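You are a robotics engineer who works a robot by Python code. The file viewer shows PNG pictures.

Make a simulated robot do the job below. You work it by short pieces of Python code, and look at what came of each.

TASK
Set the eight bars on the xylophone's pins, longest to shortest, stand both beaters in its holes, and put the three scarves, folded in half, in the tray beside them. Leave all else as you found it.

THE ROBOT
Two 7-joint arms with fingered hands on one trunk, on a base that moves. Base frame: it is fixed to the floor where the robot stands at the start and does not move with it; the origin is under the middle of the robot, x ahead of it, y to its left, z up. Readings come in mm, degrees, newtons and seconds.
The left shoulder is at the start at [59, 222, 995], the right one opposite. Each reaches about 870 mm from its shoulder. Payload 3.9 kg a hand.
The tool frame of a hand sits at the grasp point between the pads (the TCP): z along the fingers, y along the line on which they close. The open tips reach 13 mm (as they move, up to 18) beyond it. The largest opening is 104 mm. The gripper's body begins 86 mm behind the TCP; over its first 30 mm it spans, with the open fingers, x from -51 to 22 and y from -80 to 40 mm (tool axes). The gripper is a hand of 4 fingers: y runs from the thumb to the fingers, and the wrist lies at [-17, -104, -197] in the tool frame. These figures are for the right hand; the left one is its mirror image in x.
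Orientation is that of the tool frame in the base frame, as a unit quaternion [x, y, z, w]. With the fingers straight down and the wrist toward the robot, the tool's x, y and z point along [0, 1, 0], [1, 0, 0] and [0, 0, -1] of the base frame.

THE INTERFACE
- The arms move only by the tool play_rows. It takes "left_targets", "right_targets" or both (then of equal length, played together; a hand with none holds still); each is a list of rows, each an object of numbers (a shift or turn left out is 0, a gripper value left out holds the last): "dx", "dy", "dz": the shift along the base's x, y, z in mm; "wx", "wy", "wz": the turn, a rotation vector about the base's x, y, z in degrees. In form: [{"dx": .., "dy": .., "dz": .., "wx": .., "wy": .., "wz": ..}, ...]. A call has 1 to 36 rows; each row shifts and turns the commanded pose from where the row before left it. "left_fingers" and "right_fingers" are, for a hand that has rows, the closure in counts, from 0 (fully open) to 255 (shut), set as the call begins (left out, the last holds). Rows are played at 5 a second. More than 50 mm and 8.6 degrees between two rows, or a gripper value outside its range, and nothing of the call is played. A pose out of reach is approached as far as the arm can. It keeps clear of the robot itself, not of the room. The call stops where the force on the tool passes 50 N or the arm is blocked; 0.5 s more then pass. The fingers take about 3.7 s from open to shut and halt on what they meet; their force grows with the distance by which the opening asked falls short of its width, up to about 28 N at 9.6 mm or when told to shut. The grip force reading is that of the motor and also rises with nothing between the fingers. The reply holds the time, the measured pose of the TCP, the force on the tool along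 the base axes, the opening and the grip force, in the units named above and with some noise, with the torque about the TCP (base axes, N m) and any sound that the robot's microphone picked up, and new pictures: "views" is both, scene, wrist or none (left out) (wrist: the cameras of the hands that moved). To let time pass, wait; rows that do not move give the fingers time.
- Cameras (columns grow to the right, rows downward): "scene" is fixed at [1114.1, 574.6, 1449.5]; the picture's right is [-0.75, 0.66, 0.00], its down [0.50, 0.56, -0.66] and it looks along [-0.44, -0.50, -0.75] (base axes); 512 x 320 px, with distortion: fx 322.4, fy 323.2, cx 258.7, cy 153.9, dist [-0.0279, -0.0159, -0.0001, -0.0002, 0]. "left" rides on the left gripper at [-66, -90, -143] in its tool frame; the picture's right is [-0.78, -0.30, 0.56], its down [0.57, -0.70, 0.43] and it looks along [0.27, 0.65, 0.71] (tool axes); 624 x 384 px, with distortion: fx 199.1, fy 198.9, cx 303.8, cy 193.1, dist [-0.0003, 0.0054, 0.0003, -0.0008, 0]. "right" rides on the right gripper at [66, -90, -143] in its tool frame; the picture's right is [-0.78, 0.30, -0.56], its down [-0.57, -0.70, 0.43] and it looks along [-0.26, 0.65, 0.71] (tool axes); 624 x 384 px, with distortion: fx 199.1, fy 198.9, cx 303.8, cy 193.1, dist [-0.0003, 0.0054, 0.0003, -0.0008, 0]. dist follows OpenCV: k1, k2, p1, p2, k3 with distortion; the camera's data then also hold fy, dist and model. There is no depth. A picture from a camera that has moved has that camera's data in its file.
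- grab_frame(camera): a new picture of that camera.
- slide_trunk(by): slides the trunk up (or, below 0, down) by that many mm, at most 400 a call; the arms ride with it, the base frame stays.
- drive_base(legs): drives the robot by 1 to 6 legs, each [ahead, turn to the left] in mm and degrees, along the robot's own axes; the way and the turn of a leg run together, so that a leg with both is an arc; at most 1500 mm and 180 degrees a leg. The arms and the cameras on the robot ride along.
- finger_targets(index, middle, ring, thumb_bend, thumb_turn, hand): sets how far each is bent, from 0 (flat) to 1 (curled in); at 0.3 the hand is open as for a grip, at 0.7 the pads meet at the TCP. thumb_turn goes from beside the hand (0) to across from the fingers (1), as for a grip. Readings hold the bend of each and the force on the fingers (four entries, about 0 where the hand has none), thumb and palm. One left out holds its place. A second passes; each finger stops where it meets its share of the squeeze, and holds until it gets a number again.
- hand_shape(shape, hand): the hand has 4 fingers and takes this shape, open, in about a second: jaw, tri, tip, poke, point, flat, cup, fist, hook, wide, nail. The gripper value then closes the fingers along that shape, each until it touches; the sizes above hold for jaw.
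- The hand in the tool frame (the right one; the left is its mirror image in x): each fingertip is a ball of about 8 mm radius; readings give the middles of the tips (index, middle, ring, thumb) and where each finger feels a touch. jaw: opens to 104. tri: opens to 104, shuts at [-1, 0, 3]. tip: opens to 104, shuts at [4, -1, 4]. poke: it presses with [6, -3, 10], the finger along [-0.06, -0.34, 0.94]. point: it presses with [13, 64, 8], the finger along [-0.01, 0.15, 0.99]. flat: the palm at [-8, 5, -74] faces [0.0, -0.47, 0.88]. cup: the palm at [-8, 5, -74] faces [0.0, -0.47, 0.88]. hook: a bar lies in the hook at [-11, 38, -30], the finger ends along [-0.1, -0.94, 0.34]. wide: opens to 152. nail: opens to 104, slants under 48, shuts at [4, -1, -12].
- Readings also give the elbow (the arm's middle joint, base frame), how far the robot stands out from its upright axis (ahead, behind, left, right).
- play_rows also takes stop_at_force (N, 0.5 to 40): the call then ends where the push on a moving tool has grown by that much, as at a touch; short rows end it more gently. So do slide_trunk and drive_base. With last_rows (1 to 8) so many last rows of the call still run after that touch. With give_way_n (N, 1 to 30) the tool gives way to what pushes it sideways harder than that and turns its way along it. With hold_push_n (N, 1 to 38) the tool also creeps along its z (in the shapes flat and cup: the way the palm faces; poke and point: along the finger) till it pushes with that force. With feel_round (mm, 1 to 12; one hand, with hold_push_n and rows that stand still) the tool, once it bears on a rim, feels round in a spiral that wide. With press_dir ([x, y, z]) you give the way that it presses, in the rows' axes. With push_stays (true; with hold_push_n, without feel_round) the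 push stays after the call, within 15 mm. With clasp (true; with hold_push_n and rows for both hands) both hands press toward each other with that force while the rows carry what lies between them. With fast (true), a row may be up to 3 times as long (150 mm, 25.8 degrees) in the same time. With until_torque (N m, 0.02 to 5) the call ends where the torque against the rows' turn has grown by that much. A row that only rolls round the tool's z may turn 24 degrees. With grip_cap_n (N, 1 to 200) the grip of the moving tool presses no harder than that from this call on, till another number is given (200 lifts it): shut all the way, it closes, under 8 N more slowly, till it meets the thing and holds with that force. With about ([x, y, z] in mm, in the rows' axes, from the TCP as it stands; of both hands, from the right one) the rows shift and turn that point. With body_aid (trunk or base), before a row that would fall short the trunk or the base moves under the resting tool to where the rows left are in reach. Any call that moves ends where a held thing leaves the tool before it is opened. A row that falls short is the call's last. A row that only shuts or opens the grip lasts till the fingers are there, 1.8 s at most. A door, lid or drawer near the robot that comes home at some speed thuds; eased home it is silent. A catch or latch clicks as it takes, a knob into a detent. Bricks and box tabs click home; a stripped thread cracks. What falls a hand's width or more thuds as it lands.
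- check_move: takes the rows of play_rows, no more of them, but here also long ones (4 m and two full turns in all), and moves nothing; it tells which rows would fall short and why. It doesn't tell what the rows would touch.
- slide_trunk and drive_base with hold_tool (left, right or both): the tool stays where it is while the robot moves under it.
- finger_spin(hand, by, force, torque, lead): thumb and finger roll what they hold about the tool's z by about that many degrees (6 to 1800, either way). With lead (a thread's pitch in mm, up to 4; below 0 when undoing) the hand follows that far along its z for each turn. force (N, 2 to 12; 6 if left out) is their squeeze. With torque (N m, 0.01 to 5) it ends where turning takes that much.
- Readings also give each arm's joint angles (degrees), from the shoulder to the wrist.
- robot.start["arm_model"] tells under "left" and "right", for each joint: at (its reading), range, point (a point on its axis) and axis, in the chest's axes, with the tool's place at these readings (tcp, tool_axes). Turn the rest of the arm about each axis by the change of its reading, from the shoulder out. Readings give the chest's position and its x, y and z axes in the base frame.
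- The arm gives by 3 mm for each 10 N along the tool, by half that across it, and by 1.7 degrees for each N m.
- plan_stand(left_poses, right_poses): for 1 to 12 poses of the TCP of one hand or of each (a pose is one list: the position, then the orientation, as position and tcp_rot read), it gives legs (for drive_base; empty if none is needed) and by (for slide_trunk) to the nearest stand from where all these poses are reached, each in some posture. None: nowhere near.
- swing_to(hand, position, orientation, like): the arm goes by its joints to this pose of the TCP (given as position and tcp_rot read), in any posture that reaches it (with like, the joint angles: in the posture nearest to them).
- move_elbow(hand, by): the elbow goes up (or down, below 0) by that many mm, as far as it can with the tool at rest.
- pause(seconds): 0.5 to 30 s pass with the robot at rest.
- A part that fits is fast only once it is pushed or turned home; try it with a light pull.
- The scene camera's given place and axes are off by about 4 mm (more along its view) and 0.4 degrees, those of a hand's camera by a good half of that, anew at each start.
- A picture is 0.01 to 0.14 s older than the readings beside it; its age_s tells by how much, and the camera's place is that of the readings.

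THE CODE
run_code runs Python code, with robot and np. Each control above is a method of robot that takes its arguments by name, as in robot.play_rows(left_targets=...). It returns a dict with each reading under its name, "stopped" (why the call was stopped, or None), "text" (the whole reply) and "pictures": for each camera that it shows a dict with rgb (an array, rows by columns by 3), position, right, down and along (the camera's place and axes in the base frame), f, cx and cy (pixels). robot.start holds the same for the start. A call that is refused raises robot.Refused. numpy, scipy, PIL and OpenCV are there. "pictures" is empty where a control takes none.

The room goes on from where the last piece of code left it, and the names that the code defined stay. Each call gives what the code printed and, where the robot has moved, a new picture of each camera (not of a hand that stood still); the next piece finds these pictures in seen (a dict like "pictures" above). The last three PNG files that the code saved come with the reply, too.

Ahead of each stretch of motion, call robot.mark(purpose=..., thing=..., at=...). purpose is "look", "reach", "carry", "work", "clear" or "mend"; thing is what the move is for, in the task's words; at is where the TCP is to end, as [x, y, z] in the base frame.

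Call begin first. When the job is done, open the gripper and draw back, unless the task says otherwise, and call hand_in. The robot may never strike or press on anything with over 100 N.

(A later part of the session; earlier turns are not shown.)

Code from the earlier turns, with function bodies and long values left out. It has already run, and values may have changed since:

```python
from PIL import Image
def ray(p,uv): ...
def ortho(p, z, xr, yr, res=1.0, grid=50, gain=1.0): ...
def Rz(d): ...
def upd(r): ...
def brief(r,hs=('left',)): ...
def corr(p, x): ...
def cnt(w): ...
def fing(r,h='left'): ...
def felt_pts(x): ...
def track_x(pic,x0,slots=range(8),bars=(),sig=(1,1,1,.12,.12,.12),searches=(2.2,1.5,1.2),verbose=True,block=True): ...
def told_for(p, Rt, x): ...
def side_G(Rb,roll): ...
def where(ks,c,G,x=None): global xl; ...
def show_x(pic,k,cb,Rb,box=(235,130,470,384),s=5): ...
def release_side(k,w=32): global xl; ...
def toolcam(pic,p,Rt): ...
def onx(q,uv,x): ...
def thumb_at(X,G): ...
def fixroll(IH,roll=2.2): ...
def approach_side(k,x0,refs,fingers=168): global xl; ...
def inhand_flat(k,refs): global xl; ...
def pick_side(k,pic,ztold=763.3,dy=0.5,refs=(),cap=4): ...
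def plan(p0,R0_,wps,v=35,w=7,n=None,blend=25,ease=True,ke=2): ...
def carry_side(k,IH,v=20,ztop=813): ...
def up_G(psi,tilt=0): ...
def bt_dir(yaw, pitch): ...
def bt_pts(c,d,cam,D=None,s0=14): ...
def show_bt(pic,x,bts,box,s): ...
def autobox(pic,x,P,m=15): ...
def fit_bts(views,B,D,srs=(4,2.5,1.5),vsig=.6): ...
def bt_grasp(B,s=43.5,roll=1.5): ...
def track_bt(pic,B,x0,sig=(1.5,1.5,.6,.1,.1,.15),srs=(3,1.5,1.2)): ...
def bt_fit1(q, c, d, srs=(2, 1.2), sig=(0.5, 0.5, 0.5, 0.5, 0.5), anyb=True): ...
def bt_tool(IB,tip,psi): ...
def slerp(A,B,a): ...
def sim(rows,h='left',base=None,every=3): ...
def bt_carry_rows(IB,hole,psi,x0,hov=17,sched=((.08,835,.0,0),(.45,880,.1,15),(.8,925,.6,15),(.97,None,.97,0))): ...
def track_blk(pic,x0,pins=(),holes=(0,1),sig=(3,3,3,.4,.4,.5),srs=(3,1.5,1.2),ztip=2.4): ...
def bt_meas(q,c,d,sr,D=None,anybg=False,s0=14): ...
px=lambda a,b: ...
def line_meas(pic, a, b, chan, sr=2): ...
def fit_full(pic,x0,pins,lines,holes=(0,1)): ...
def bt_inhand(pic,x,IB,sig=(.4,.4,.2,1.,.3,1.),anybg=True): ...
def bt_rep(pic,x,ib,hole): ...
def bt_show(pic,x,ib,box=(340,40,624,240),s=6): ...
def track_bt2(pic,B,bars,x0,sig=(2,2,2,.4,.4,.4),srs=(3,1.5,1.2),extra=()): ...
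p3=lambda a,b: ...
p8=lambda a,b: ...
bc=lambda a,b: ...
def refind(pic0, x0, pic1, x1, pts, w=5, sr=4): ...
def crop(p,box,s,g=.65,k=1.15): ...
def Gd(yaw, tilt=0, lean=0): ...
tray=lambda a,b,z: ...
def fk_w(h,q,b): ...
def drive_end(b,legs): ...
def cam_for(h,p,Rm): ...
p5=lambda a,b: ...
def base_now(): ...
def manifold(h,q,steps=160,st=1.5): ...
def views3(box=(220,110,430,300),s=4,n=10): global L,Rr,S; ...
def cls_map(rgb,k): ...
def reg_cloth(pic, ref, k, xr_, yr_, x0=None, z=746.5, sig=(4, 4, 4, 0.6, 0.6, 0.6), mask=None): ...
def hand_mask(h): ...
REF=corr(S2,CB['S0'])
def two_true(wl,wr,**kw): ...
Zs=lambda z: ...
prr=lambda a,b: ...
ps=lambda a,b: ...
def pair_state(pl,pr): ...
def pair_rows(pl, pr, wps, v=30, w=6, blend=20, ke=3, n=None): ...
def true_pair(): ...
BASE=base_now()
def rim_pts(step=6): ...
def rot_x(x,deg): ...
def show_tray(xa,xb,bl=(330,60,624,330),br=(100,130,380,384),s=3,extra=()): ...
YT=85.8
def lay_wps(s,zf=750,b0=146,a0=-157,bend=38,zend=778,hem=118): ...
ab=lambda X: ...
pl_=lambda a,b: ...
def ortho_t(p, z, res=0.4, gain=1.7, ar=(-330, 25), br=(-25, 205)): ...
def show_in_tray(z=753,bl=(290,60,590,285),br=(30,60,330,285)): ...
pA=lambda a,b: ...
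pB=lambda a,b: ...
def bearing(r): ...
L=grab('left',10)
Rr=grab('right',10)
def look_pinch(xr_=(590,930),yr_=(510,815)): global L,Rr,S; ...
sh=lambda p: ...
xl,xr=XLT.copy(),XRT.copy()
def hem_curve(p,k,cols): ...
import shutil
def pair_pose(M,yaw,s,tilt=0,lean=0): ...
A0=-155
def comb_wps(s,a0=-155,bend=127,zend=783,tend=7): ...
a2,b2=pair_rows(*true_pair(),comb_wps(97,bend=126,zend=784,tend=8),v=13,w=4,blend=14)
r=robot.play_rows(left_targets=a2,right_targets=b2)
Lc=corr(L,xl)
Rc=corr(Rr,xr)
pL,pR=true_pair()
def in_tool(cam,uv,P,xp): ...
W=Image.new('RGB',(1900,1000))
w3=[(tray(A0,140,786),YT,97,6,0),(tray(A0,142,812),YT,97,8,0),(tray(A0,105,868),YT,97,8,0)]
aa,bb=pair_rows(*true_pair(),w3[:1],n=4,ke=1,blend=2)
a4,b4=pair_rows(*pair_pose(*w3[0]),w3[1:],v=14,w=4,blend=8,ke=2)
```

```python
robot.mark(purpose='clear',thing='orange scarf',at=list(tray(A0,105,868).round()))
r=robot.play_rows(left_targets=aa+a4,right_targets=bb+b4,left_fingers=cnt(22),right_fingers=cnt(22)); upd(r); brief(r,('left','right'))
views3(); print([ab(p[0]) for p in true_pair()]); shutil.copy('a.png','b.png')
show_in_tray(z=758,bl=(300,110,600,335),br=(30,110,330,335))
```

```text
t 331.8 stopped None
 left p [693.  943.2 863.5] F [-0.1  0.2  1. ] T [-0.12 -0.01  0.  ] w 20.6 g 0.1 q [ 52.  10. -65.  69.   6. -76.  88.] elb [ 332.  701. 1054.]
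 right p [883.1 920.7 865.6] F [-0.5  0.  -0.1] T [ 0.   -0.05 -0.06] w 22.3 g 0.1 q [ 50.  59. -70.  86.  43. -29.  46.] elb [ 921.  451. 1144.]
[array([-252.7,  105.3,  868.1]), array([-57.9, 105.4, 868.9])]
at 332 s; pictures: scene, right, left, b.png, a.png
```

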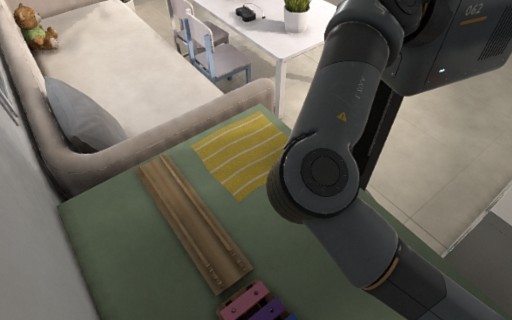

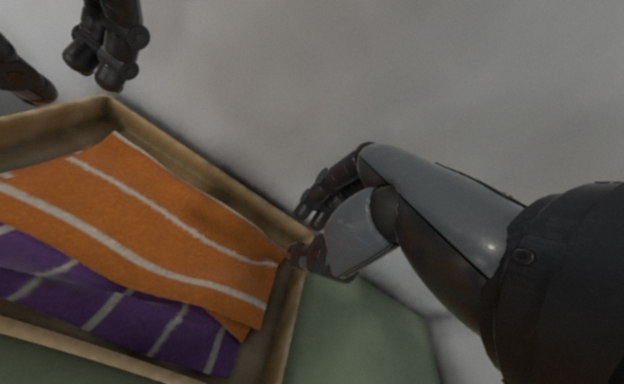

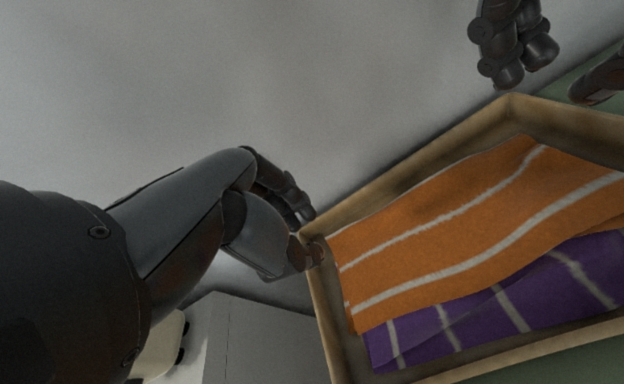

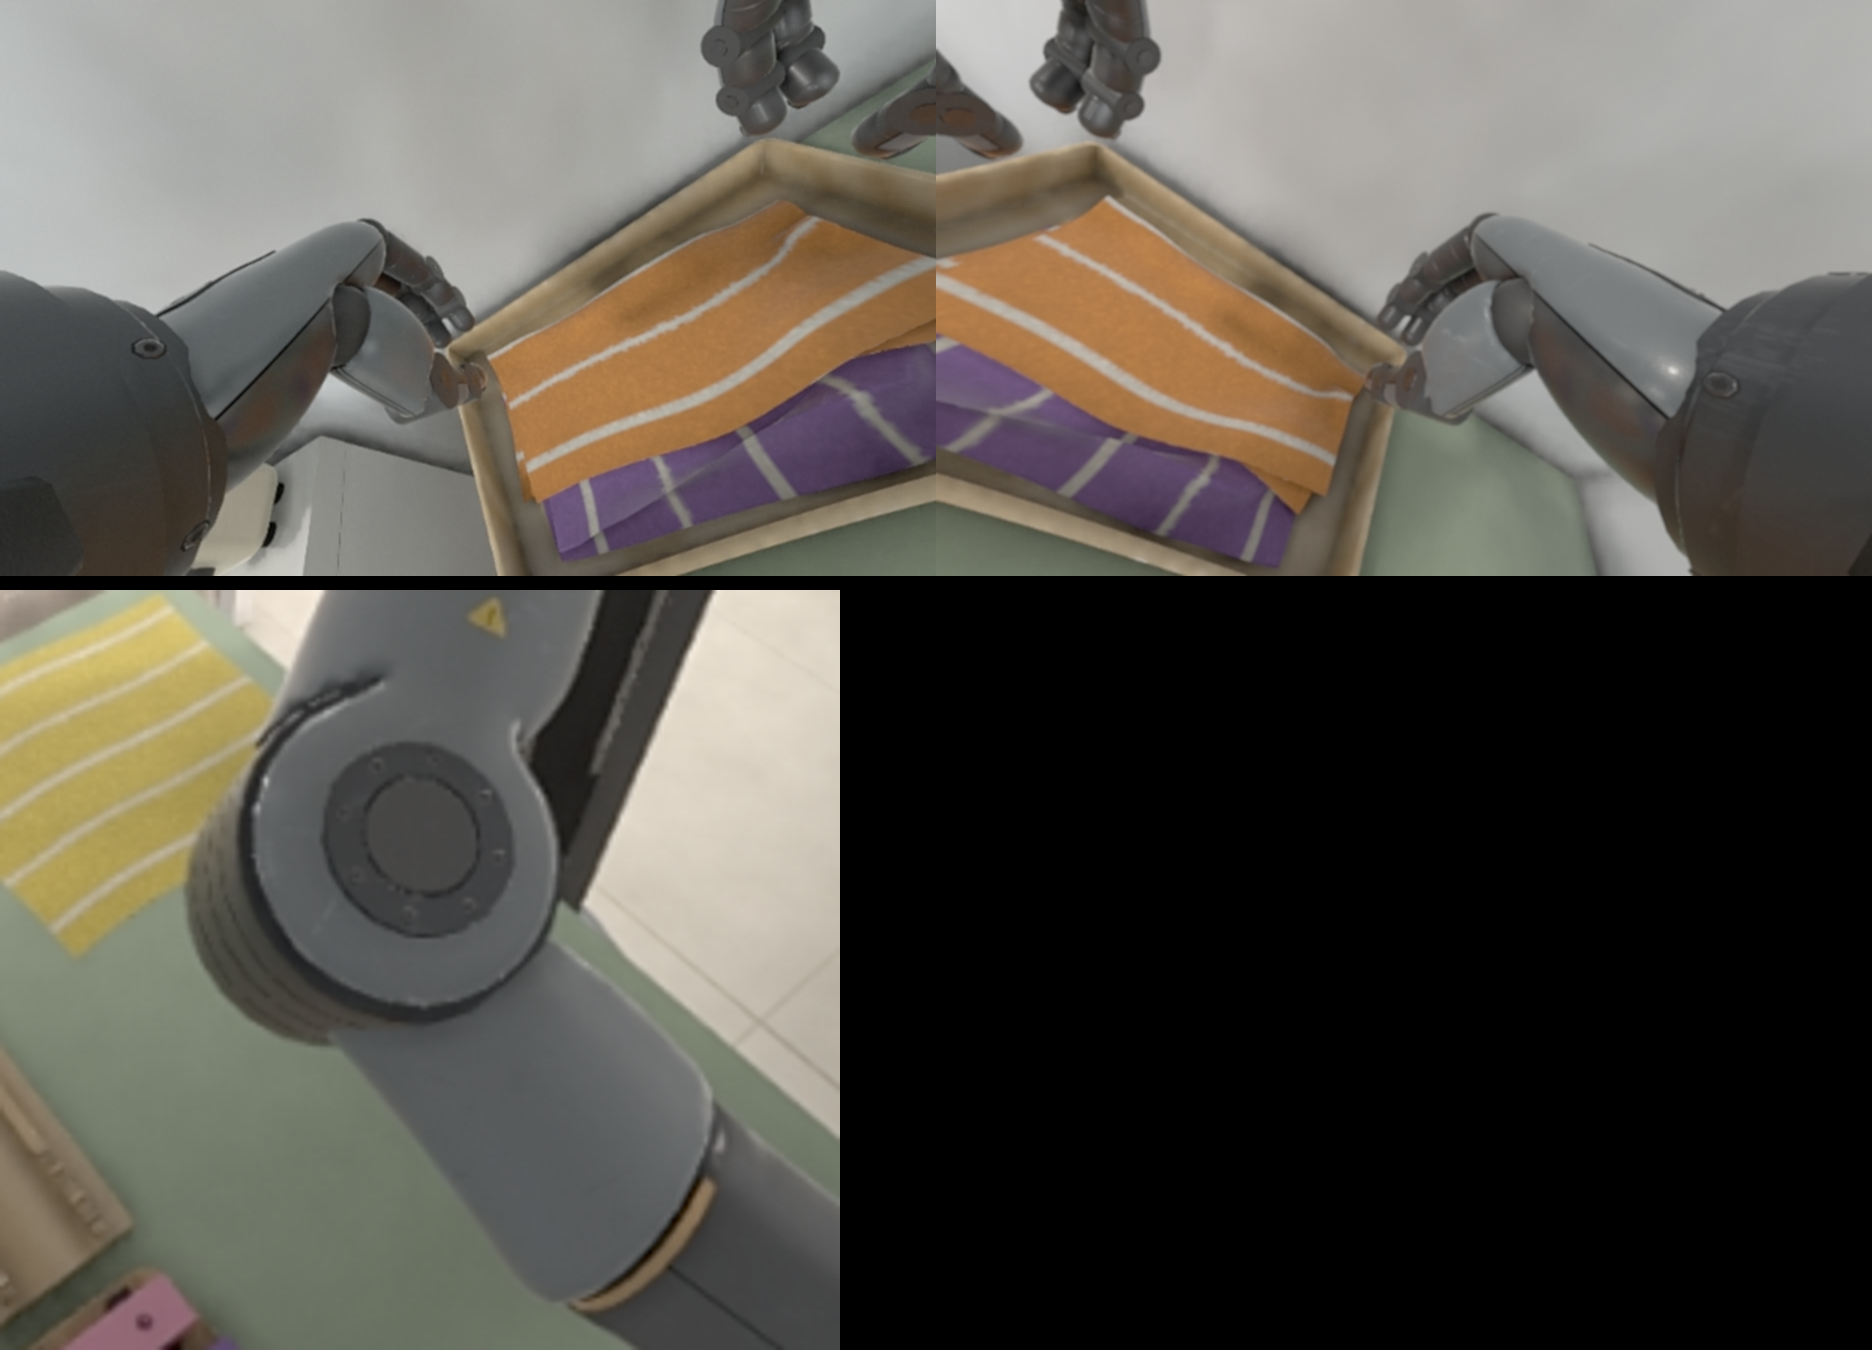

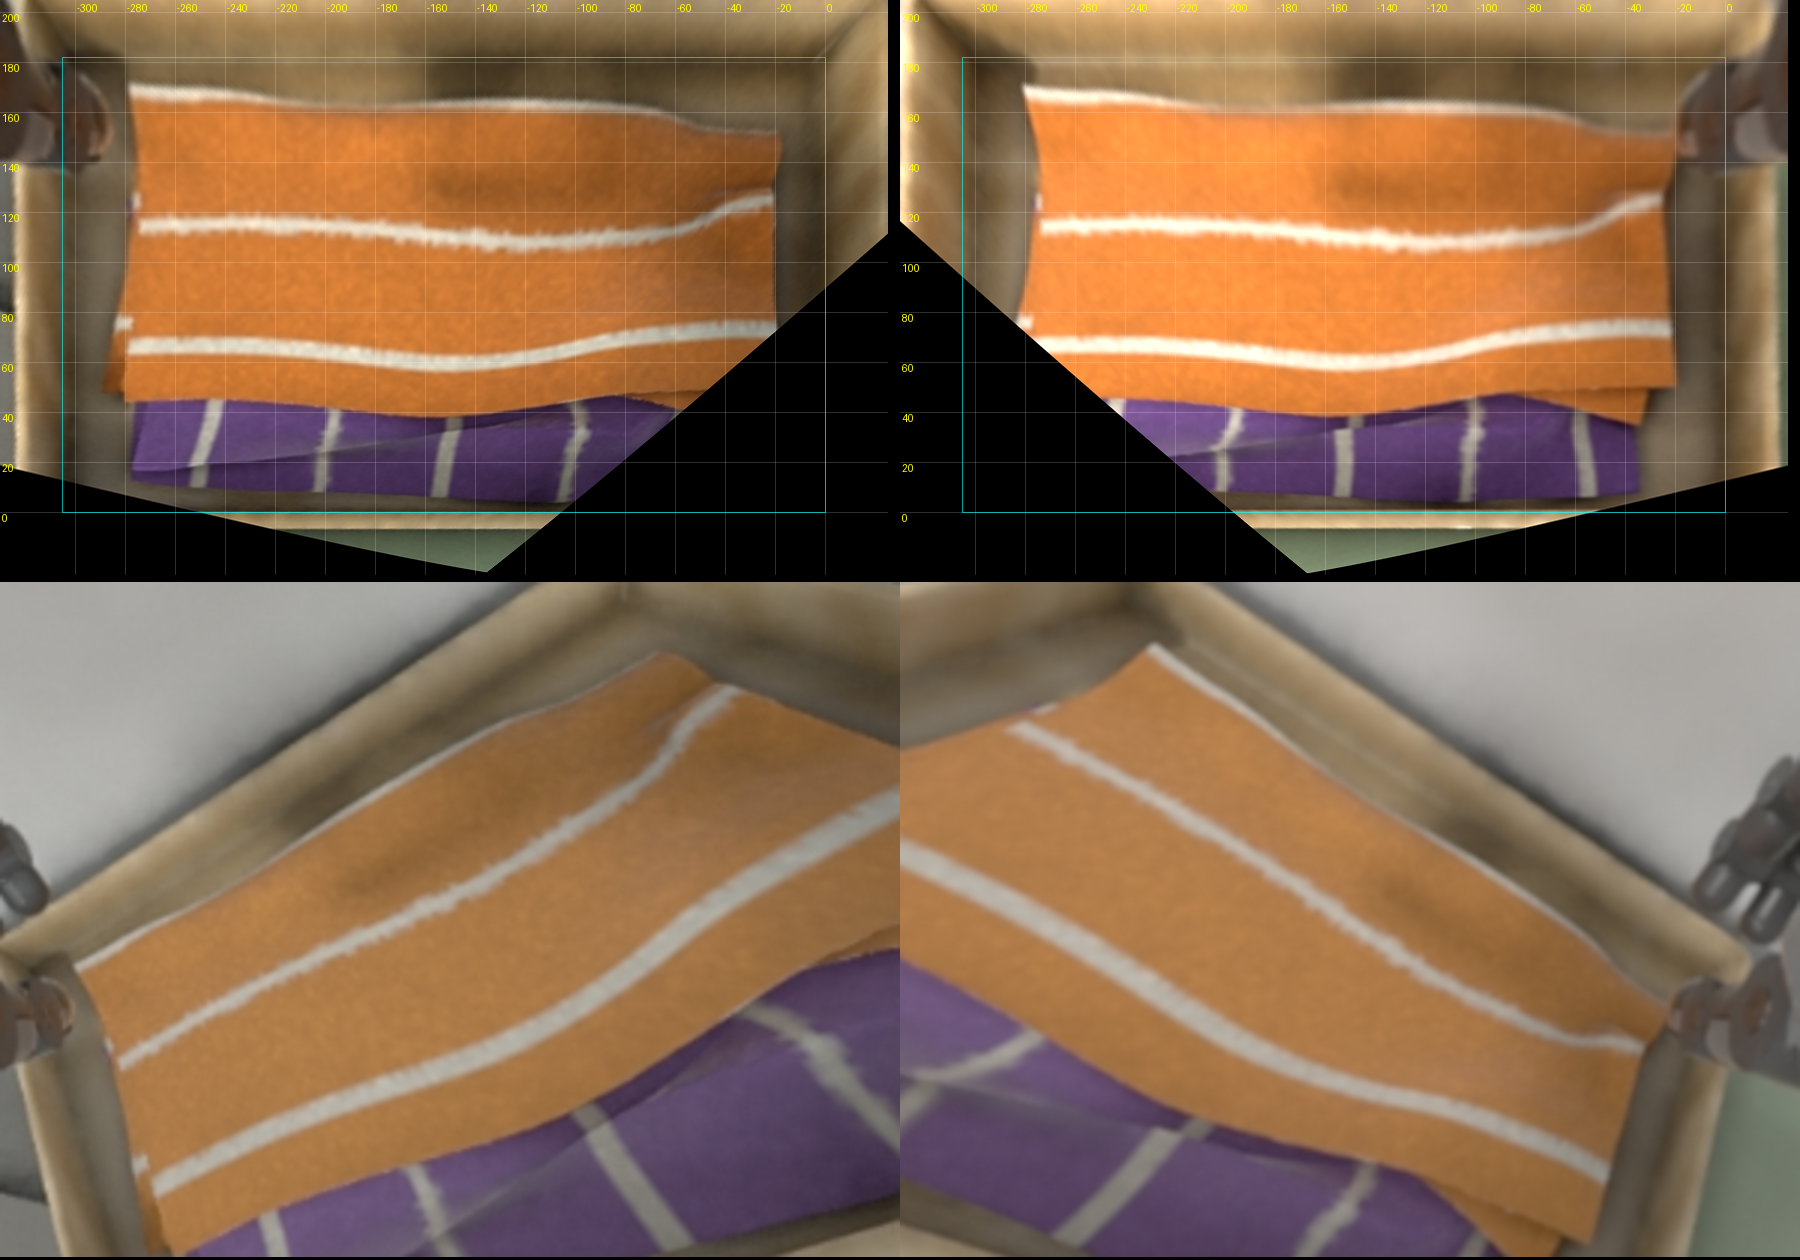

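```python
LO,RO=L,Rr
bl=(345,240,624,384); br=(0,210,279,384)
def cropg(p,box,s,gain=1.6):
    q=dict(p); q['rgb']=np.clip(np.asarray(p['rgb'],float)*gain,0,255); im=Image.fromarray(q['rgb'].astype(np.uint8)).crop(box).resize(((box[2]-box[0])*s,(box[3]-box[1])*s),Image.BICUBIC); return im
W=Image.new('RGB',(1700,1930)); W.paste(cropg(L,bl,6,2.2),(0,0)); W.paste(cropg(Rr,br,6,2.6),(0,880)); W.save('a.png')
```

```text
at 332 s; pictures: a.png
```

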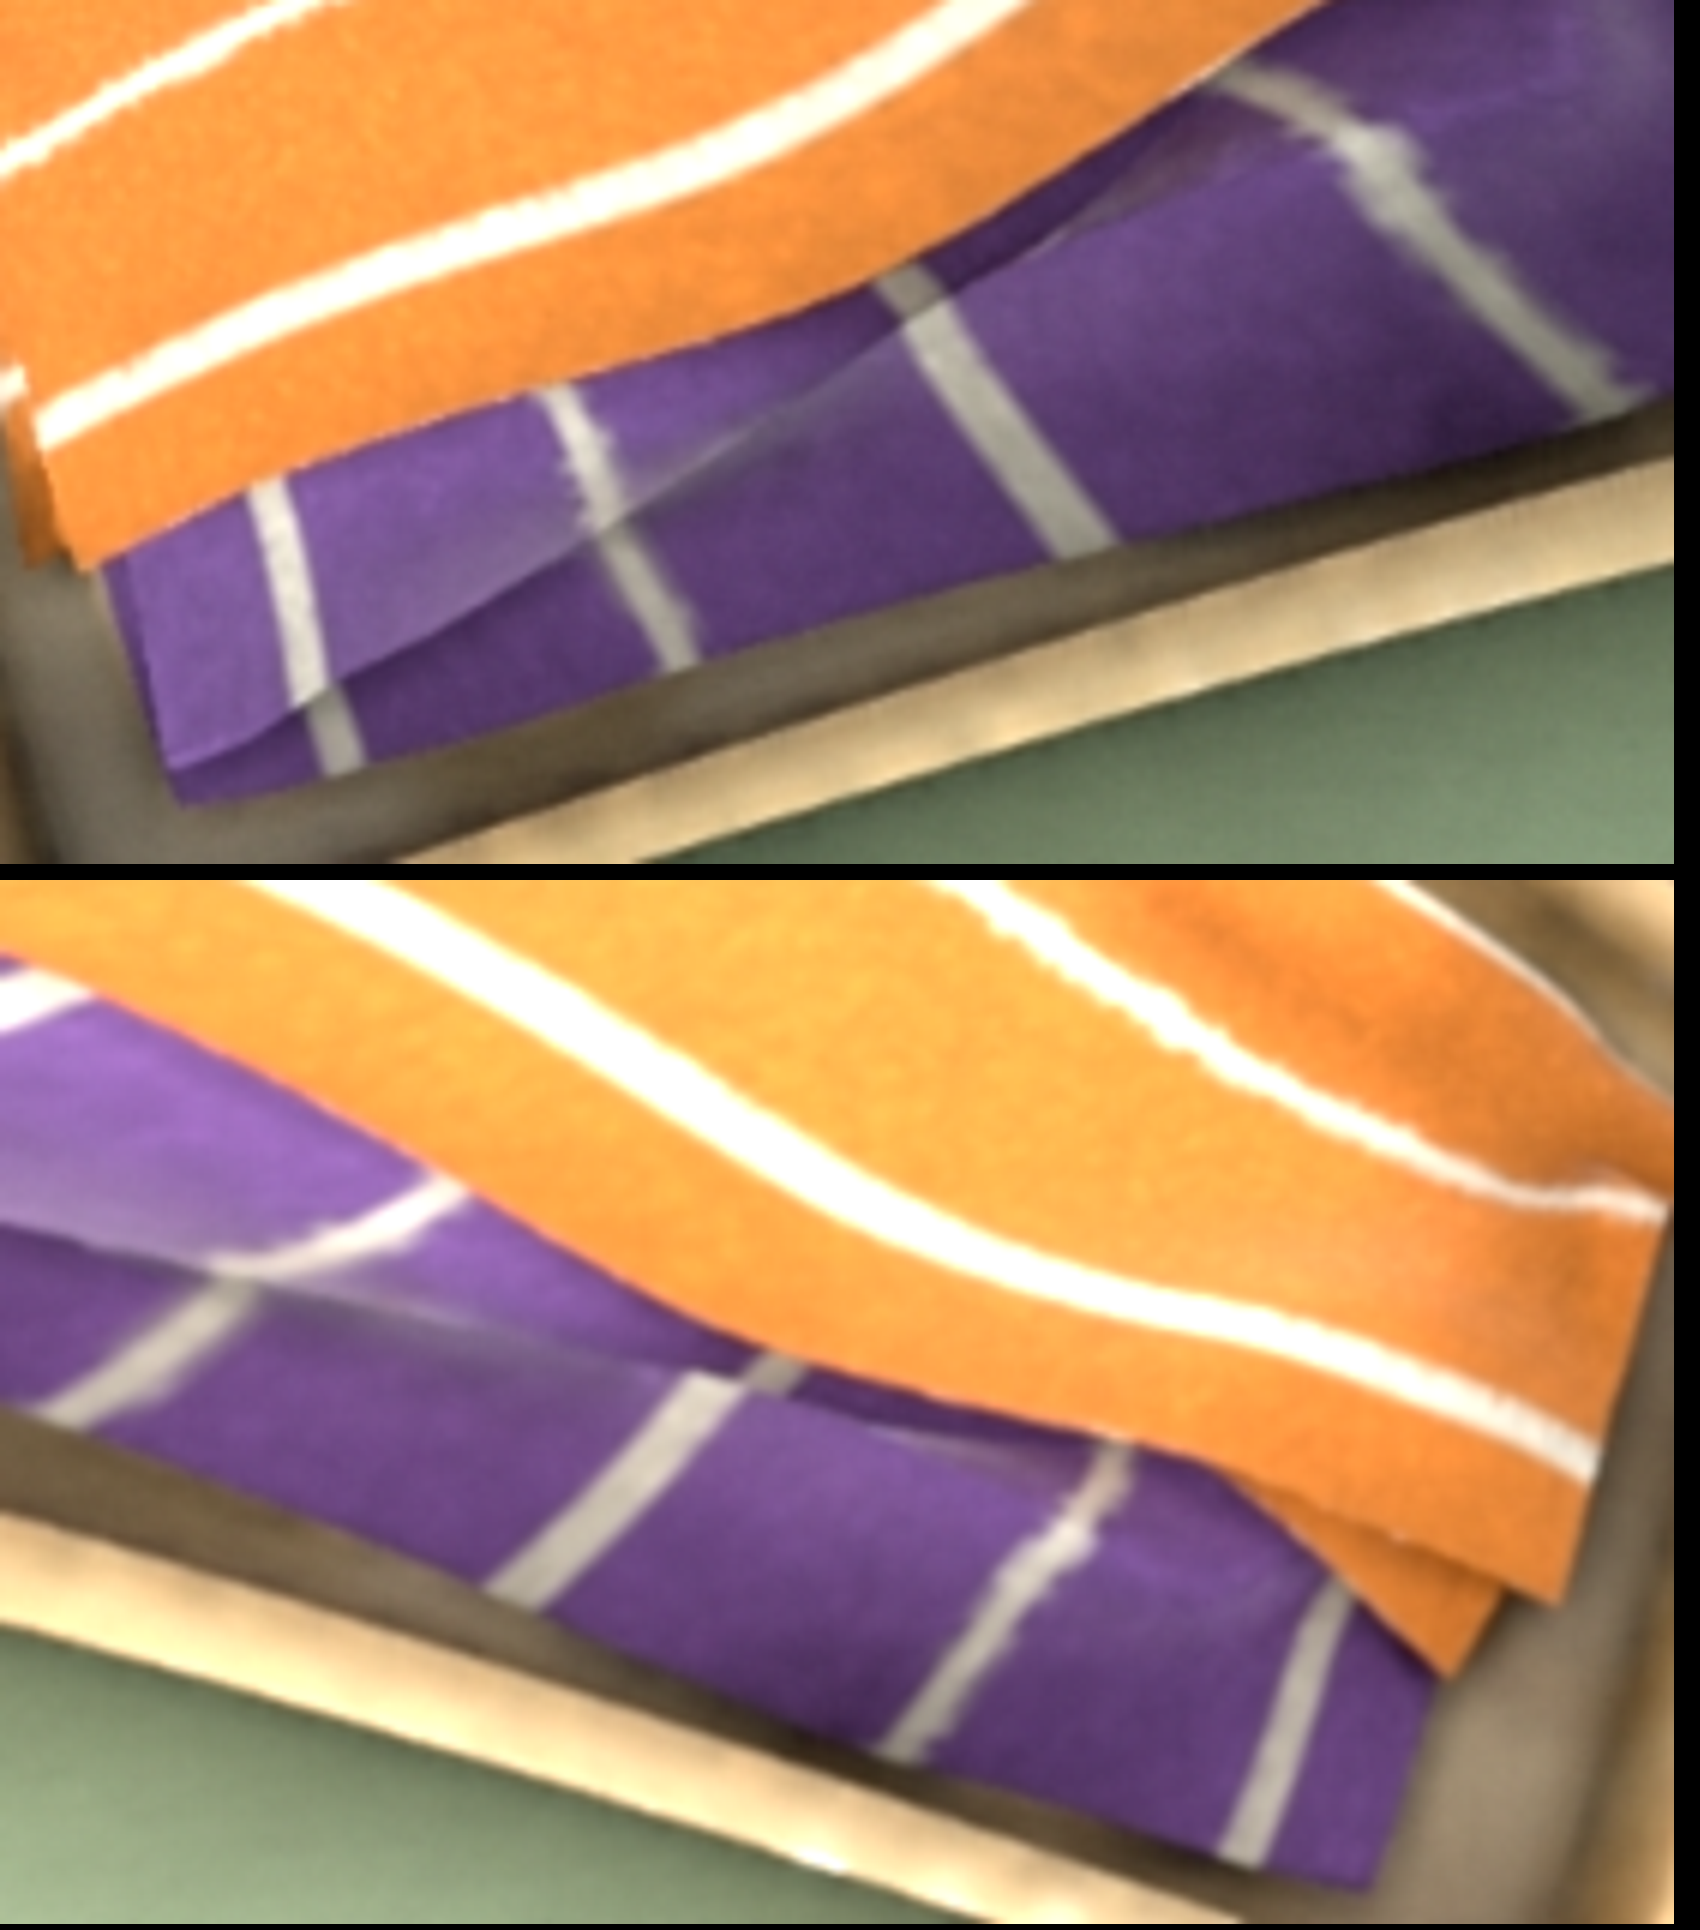

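```python
print(base_now(),BASE)
bT=base_now(); TOE=0.
M2=np.r_[bT[:2],0]+Rz(bT[2])@[505,-135,850]; print(M2)
a_,b_=pair_rows(*true_pair(),[(M2,bT[2]-9,96.5,3,0)],v=32,w=5,blend=20); print(len(a_))
print(robot.check_move(left_targets=a_,right_targets=b_)['text'])
PE=drive_end(bT,[[-274,-60]]) if True else None; print(PE)
```

```text
(428.6, 331.9, 71.08309817310514, 1221.7) (428.2, 332.4, 71.08309817310514, 1222.3)
[720.03 765.86 850.  ]
10
every row is in reach
left fingertips at the last pose, as now bent (base frame): [[650.0, 829.0, 842.0], [633.0, 838.0, 842.0], [602.0, 822.0, 898.0], [625.0, 800.0, 841.0]]
right fingertips at the last pose, as now bent (base frame): [[802.0, 739.0, 844.0], [819.0, 731.0, 845.0], [822.0, 695.0, 900.0], [792.0, 702.0, 842.0]]
[[418.37 306.48  65.08]
 [405.54 282.27  59.08]
 [390.26 259.53  53.08]
 [372.67 238.52  47.08]
 [352.99 219.45  41.08]
 [331.42 202.55  35.08]
 [308.21 188.    29.08]
 [283.6  175.95  23.08]
 [257.87 166.54  17.08]
 [231.29 159.88  11.08]]
at 332 s; pictures: scene
```

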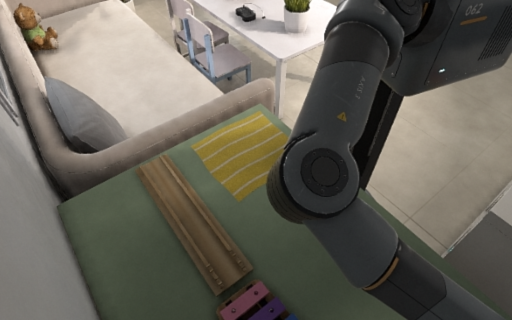

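```python
M2=np.r_[bT[:2],0]+Rz(bT[2])@[510,-140,868]
a_,b_=pair_rows(*true_pair(),[(M2,bT[2]-7,96.5,3,0)],v=30,w=5,blend=20)
robot.mark(purpose='reach',thing='yellow scarf',at=[717,85,780])
r=robot.play_rows(left_targets=a_,right_targets=b_,left_fingers=cnt(65),right_fingers=cnt(65)); upd(r); brief(r,('left','right'))
print(base_now())
```

```text
t 334.3 stopped None
 left p [639.  817.3 863.2] F [-0.3  0.6  0.8] T [-0.13 -0.01 -0.05] w 62.5 g 0.1 q [ 40.  28. -68. 106.   8. -78.  76.] elb [ 225.  694. 1029.]
 right p [807.8 725.3 864.5] F [-0.1 -0.2 -0.1] T [ 0.02 -0.02 -0.02] w 62.6 g 0.0 q [ 24.  76. -62. 129.  11. -60.  88.] elb [ 945.  324. 1149.]
(428.7, 331.7, 71.08309817310514, 1222.5)
at 334 s; pictures: scene, right, left
```

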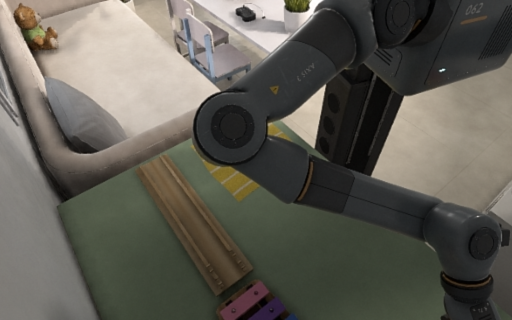

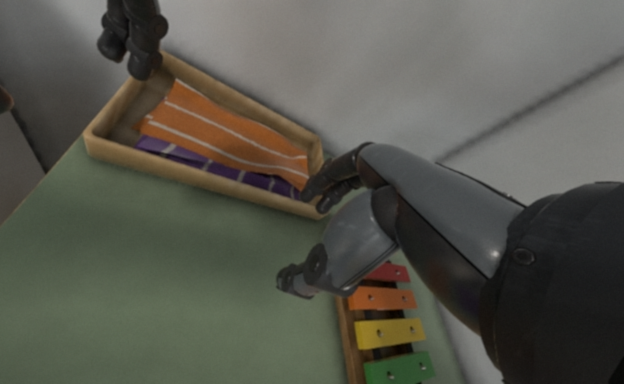

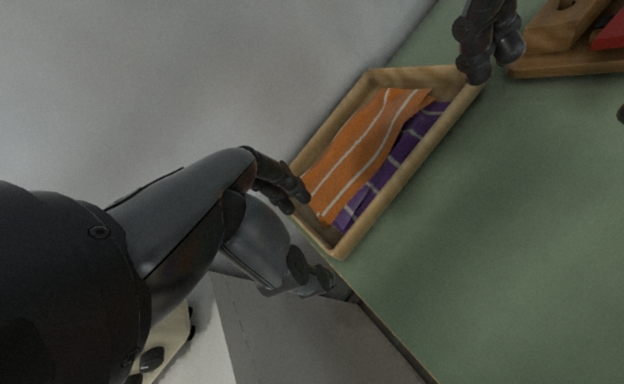

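```python
r=robot.drive_base(legs=[[-274,-60]]); upd(r); brief(r,('left','right')); print(base_now())
xl=np.array([0,-4.2,2.9,.2,.3,.05]); xr=np.array([5.7,-3.2,-.6,-.3,-.1,-.2])
views3(box=(170,90,340,220),s=6)
```

```text
t 337.4 stopped None
 left p [761.8 217.3 863. ] F [0.5 0.3 0.9] T [-0.05  0.13 -0.03] w 62.5 g 0.0 q [ 40.  28. -68. 106.   8. -78.  75.] elb [ 452.  520. 1029.]
 right p [763.9  24.8 864.1] F [-0.1  0.1 -0.1] T [-0.01 -0.02 -0.02] w 62.6 g 0.1 q [ 24.  76. -62. 129.  11. -60.  88.] elb [ 479. -290. 1149.]
(235.8, 166.0, 10.10754949703602, 1222.5)
at 337 s; pictures: scene, right, left, a.png
```

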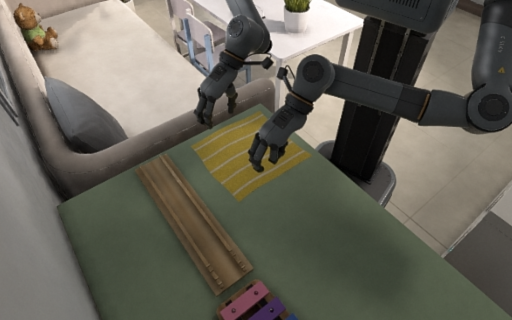

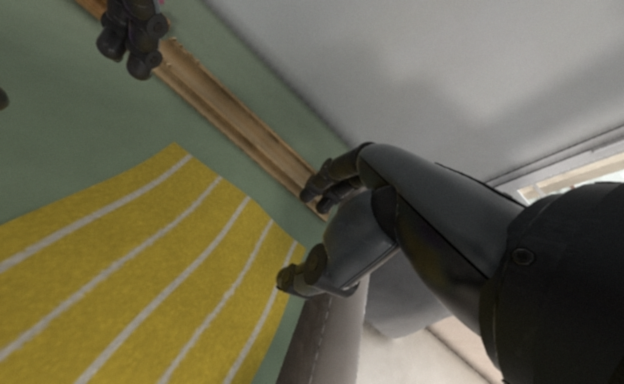

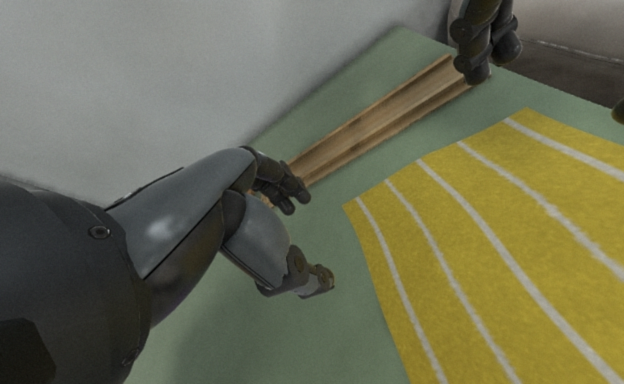

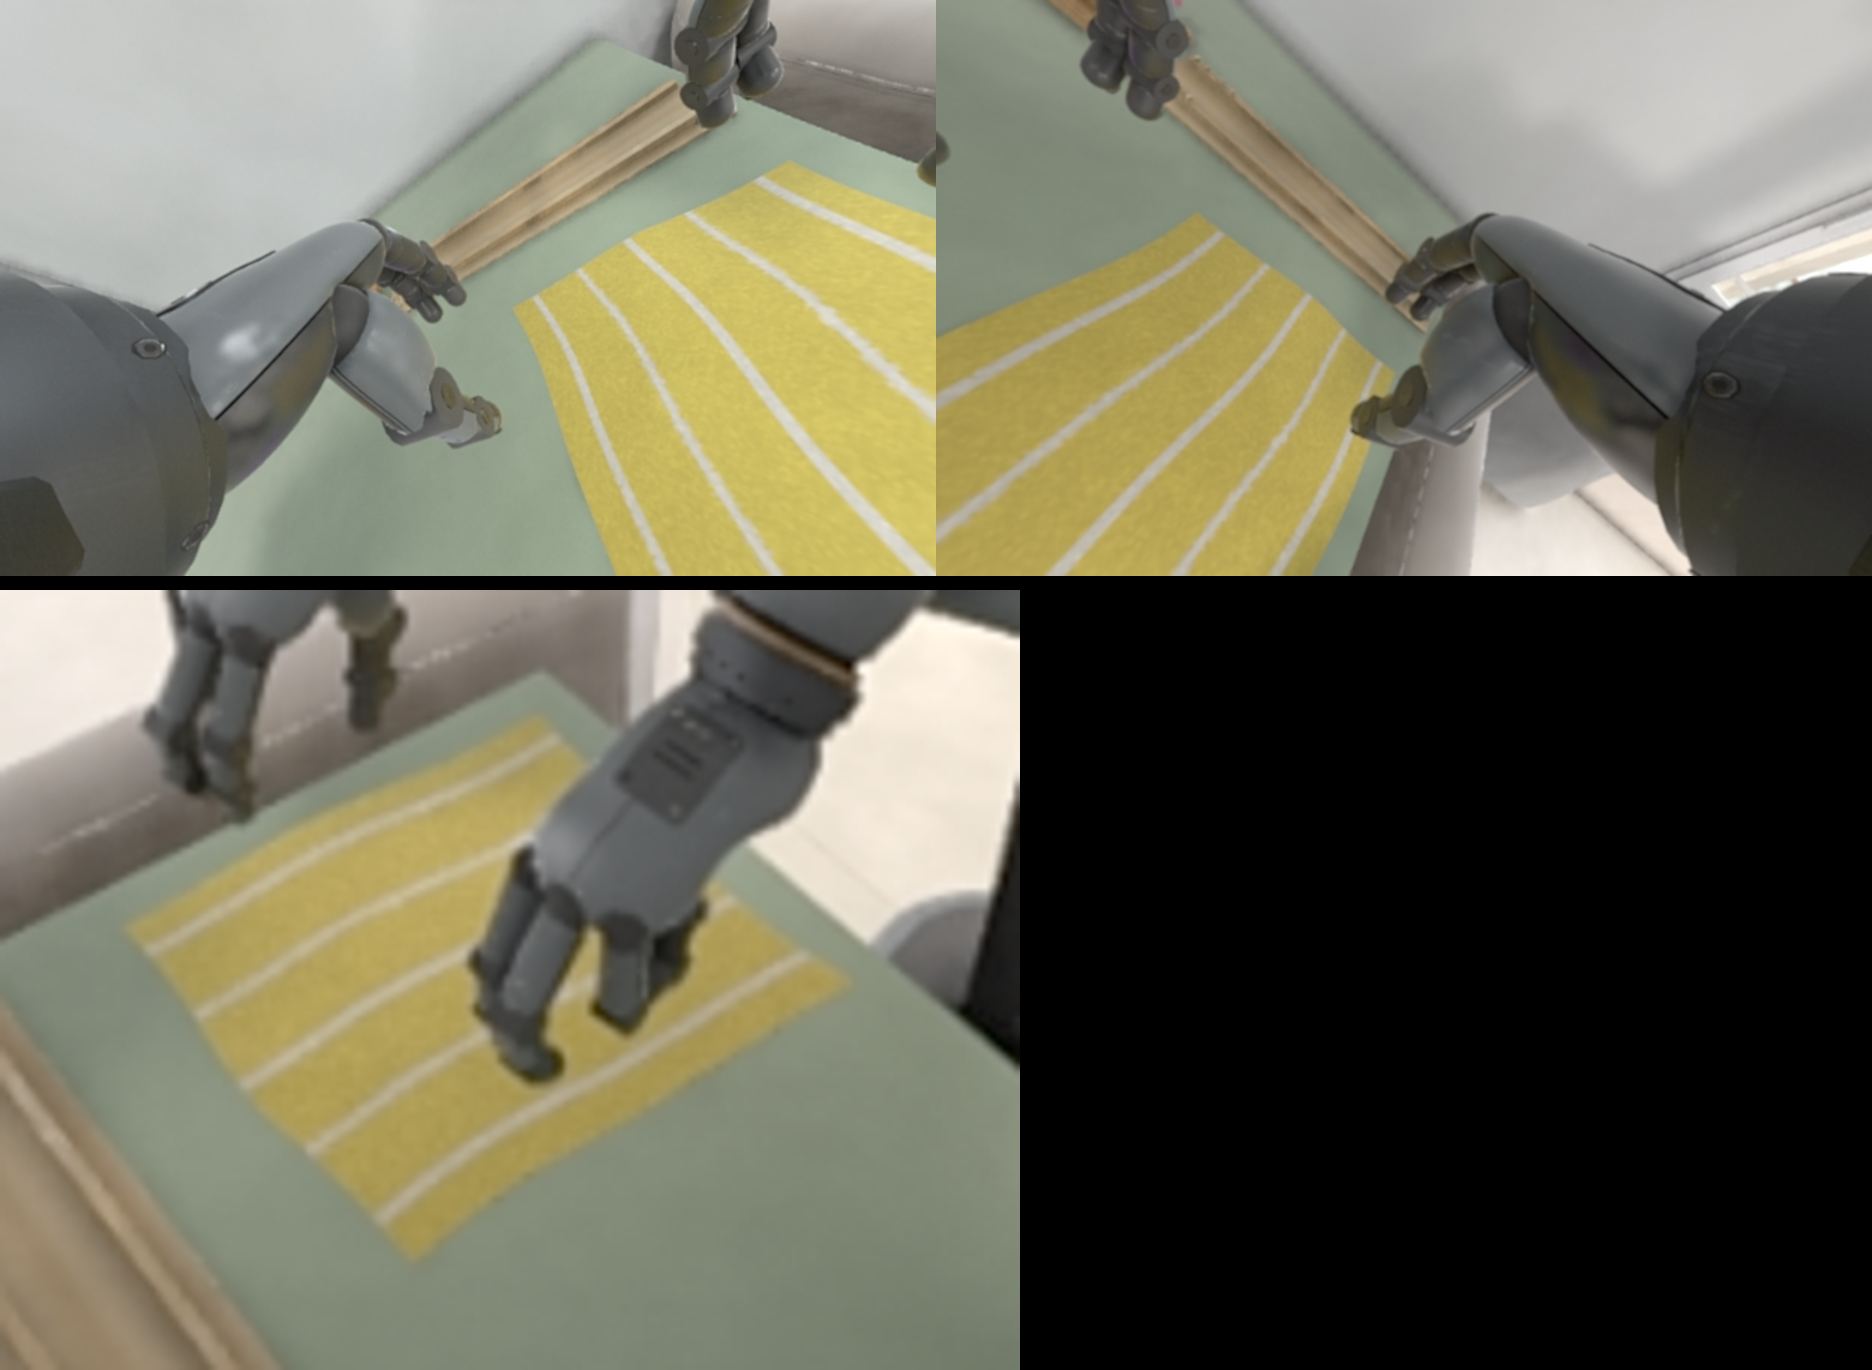

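```python
xl=reg_cloth(L,REF,'yellow',(560,870),(-60,232),x0=xl,mask=hand_mask('left'))
xr=reg_cloth(Rr,REF,'yellow',(560,870),(-60,232),x0=xr,mask=hand_mask('right'))
W=Image.new('RGB',(1950,700))
for i,p in enumerate((REF,corr(L,xl),corr(Rr,xr))): W.paste(ortho(p,746.5,(550,890),(-75,245),0.5,20,1.3),(650*i,0))
W.save('a.png'); print(true_pair()[0][0],true_pair()[1][0])
```

```text
reg [-0.46 -2.89  3.46  0.29  0.43  0.03] n 13649 res 0.44
reg [ 3.49 -0.68 -0.1  -0.37 -0.14 -0.09] n 12653 res 0.42
[760.25 215.16 866.09] [767.63  23.07 864.65]
at 337 s; pictures: a.png
```

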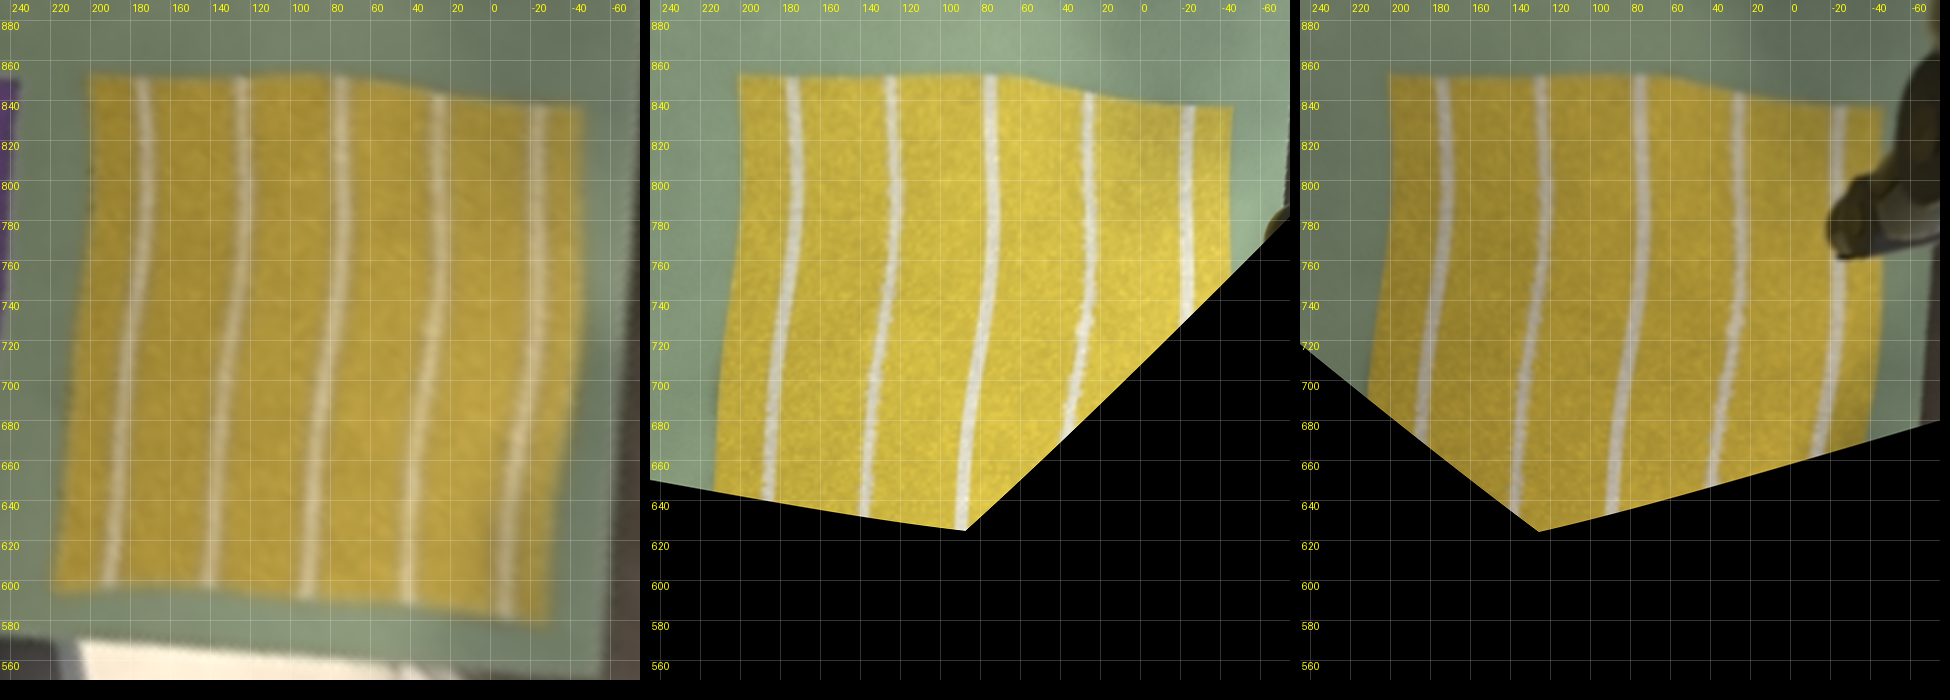

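```python
GP=Gd(-3.7,.3); PLy=np.array([722.8,180,0.]); PRy=np.array([709.8,-11.5,0.])
wl=[(PLy+Zs(790),GP),(PLy+Zs(762),GP)]; wr=[(PRy+Zs(790),GP),(PRy+Zs(759.5),GP)]
a_,b_=two_true(wl,wr,v=16,w=3); print(len(a_))
c=robot.check_move(left_targets=a_,right_targets=b_); print(c['text'])
if c['text'].startswith('every row'):
    r=robot.play_rows(left_targets=a_,right_targets=b_); upd(r); brief(r,('left','right')); fing(r,'left'); fing(r,'right')
    look_pinch((550,890),(-75,230))
    xl=reg_cloth(L,REF,'yellow',(560,870),(-60,232),x0=xl,mask=hand_mask('left'))
    xr=reg_cloth(Rr,REF,'yellow',(560,870),(-60,232),x0=xr,mask=hand_mask('right'))
    print(true_pair()[0][0],true_pair()[1][0])
```

```text
11
every row is in reach
left fingertips at the last pose, as now bent (base frame): [[763.0, 169.0, 756.0], [764.0, 190.0, 756.0], [718.0, 212.0, 813.0], [683.0, 184.0, 756.0]]
right fingertips at the last pose, as now bent (base frame): [[745.0, -3.0, 755.0], [744.0, -24.0, 756.0], [696.0, -40.0, 813.0], [664.0, -8.0, 756.0]]
t 340.1 stopped None
 left p [724.3 181.4 759.6] F [0.4 0.2 0.7] T [-0.04  0.11 -0.01] w 62.5 g 0.0 q [ 35.  23. -77.  95.   1. -66.  77.] elb [ 433.  497. 1002.]
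 right p [705.4 -10.1 759.6] F [-0.3  0.1  0. ] T [-0.01 -0.04 -0.01] w 62.6 g 0.0 q [ 12.  71. -66. 121.  -4. -58.  99.] elb [ 444. -291. 1109.]
 ff [0.0, 0.0, 0.0, 0.1, 0.0, 0.0] tips [[-9.8, 40.0, 3.7], [10.9, 40.2, 3.7], [30.6, -6.9, -53.2], [0.6, -40.9, 3.5]] touch None
 ff [0.1, 0.1, 0.1, 0.0, 0.0, 0.0] tips [[10.6, 39.6, 3.3], [-10.8, 40.1, 2.6], [-29.5, -7.4, -54.6], [-0.3, -40.3, 3.0]] touch None
reg [ 0.68 -2.65  5.46  0.17  0.63  0.07] n 10712 res 0.51
reg [ 4.3  -0.86  0.64 -0.52  0.13  0.06] n 10391 res 0.52
[723.34 179.29 764.18] [709.45 -12.18 760.7 ]
at 340 s; pictures: scene, right, left, a.png
```

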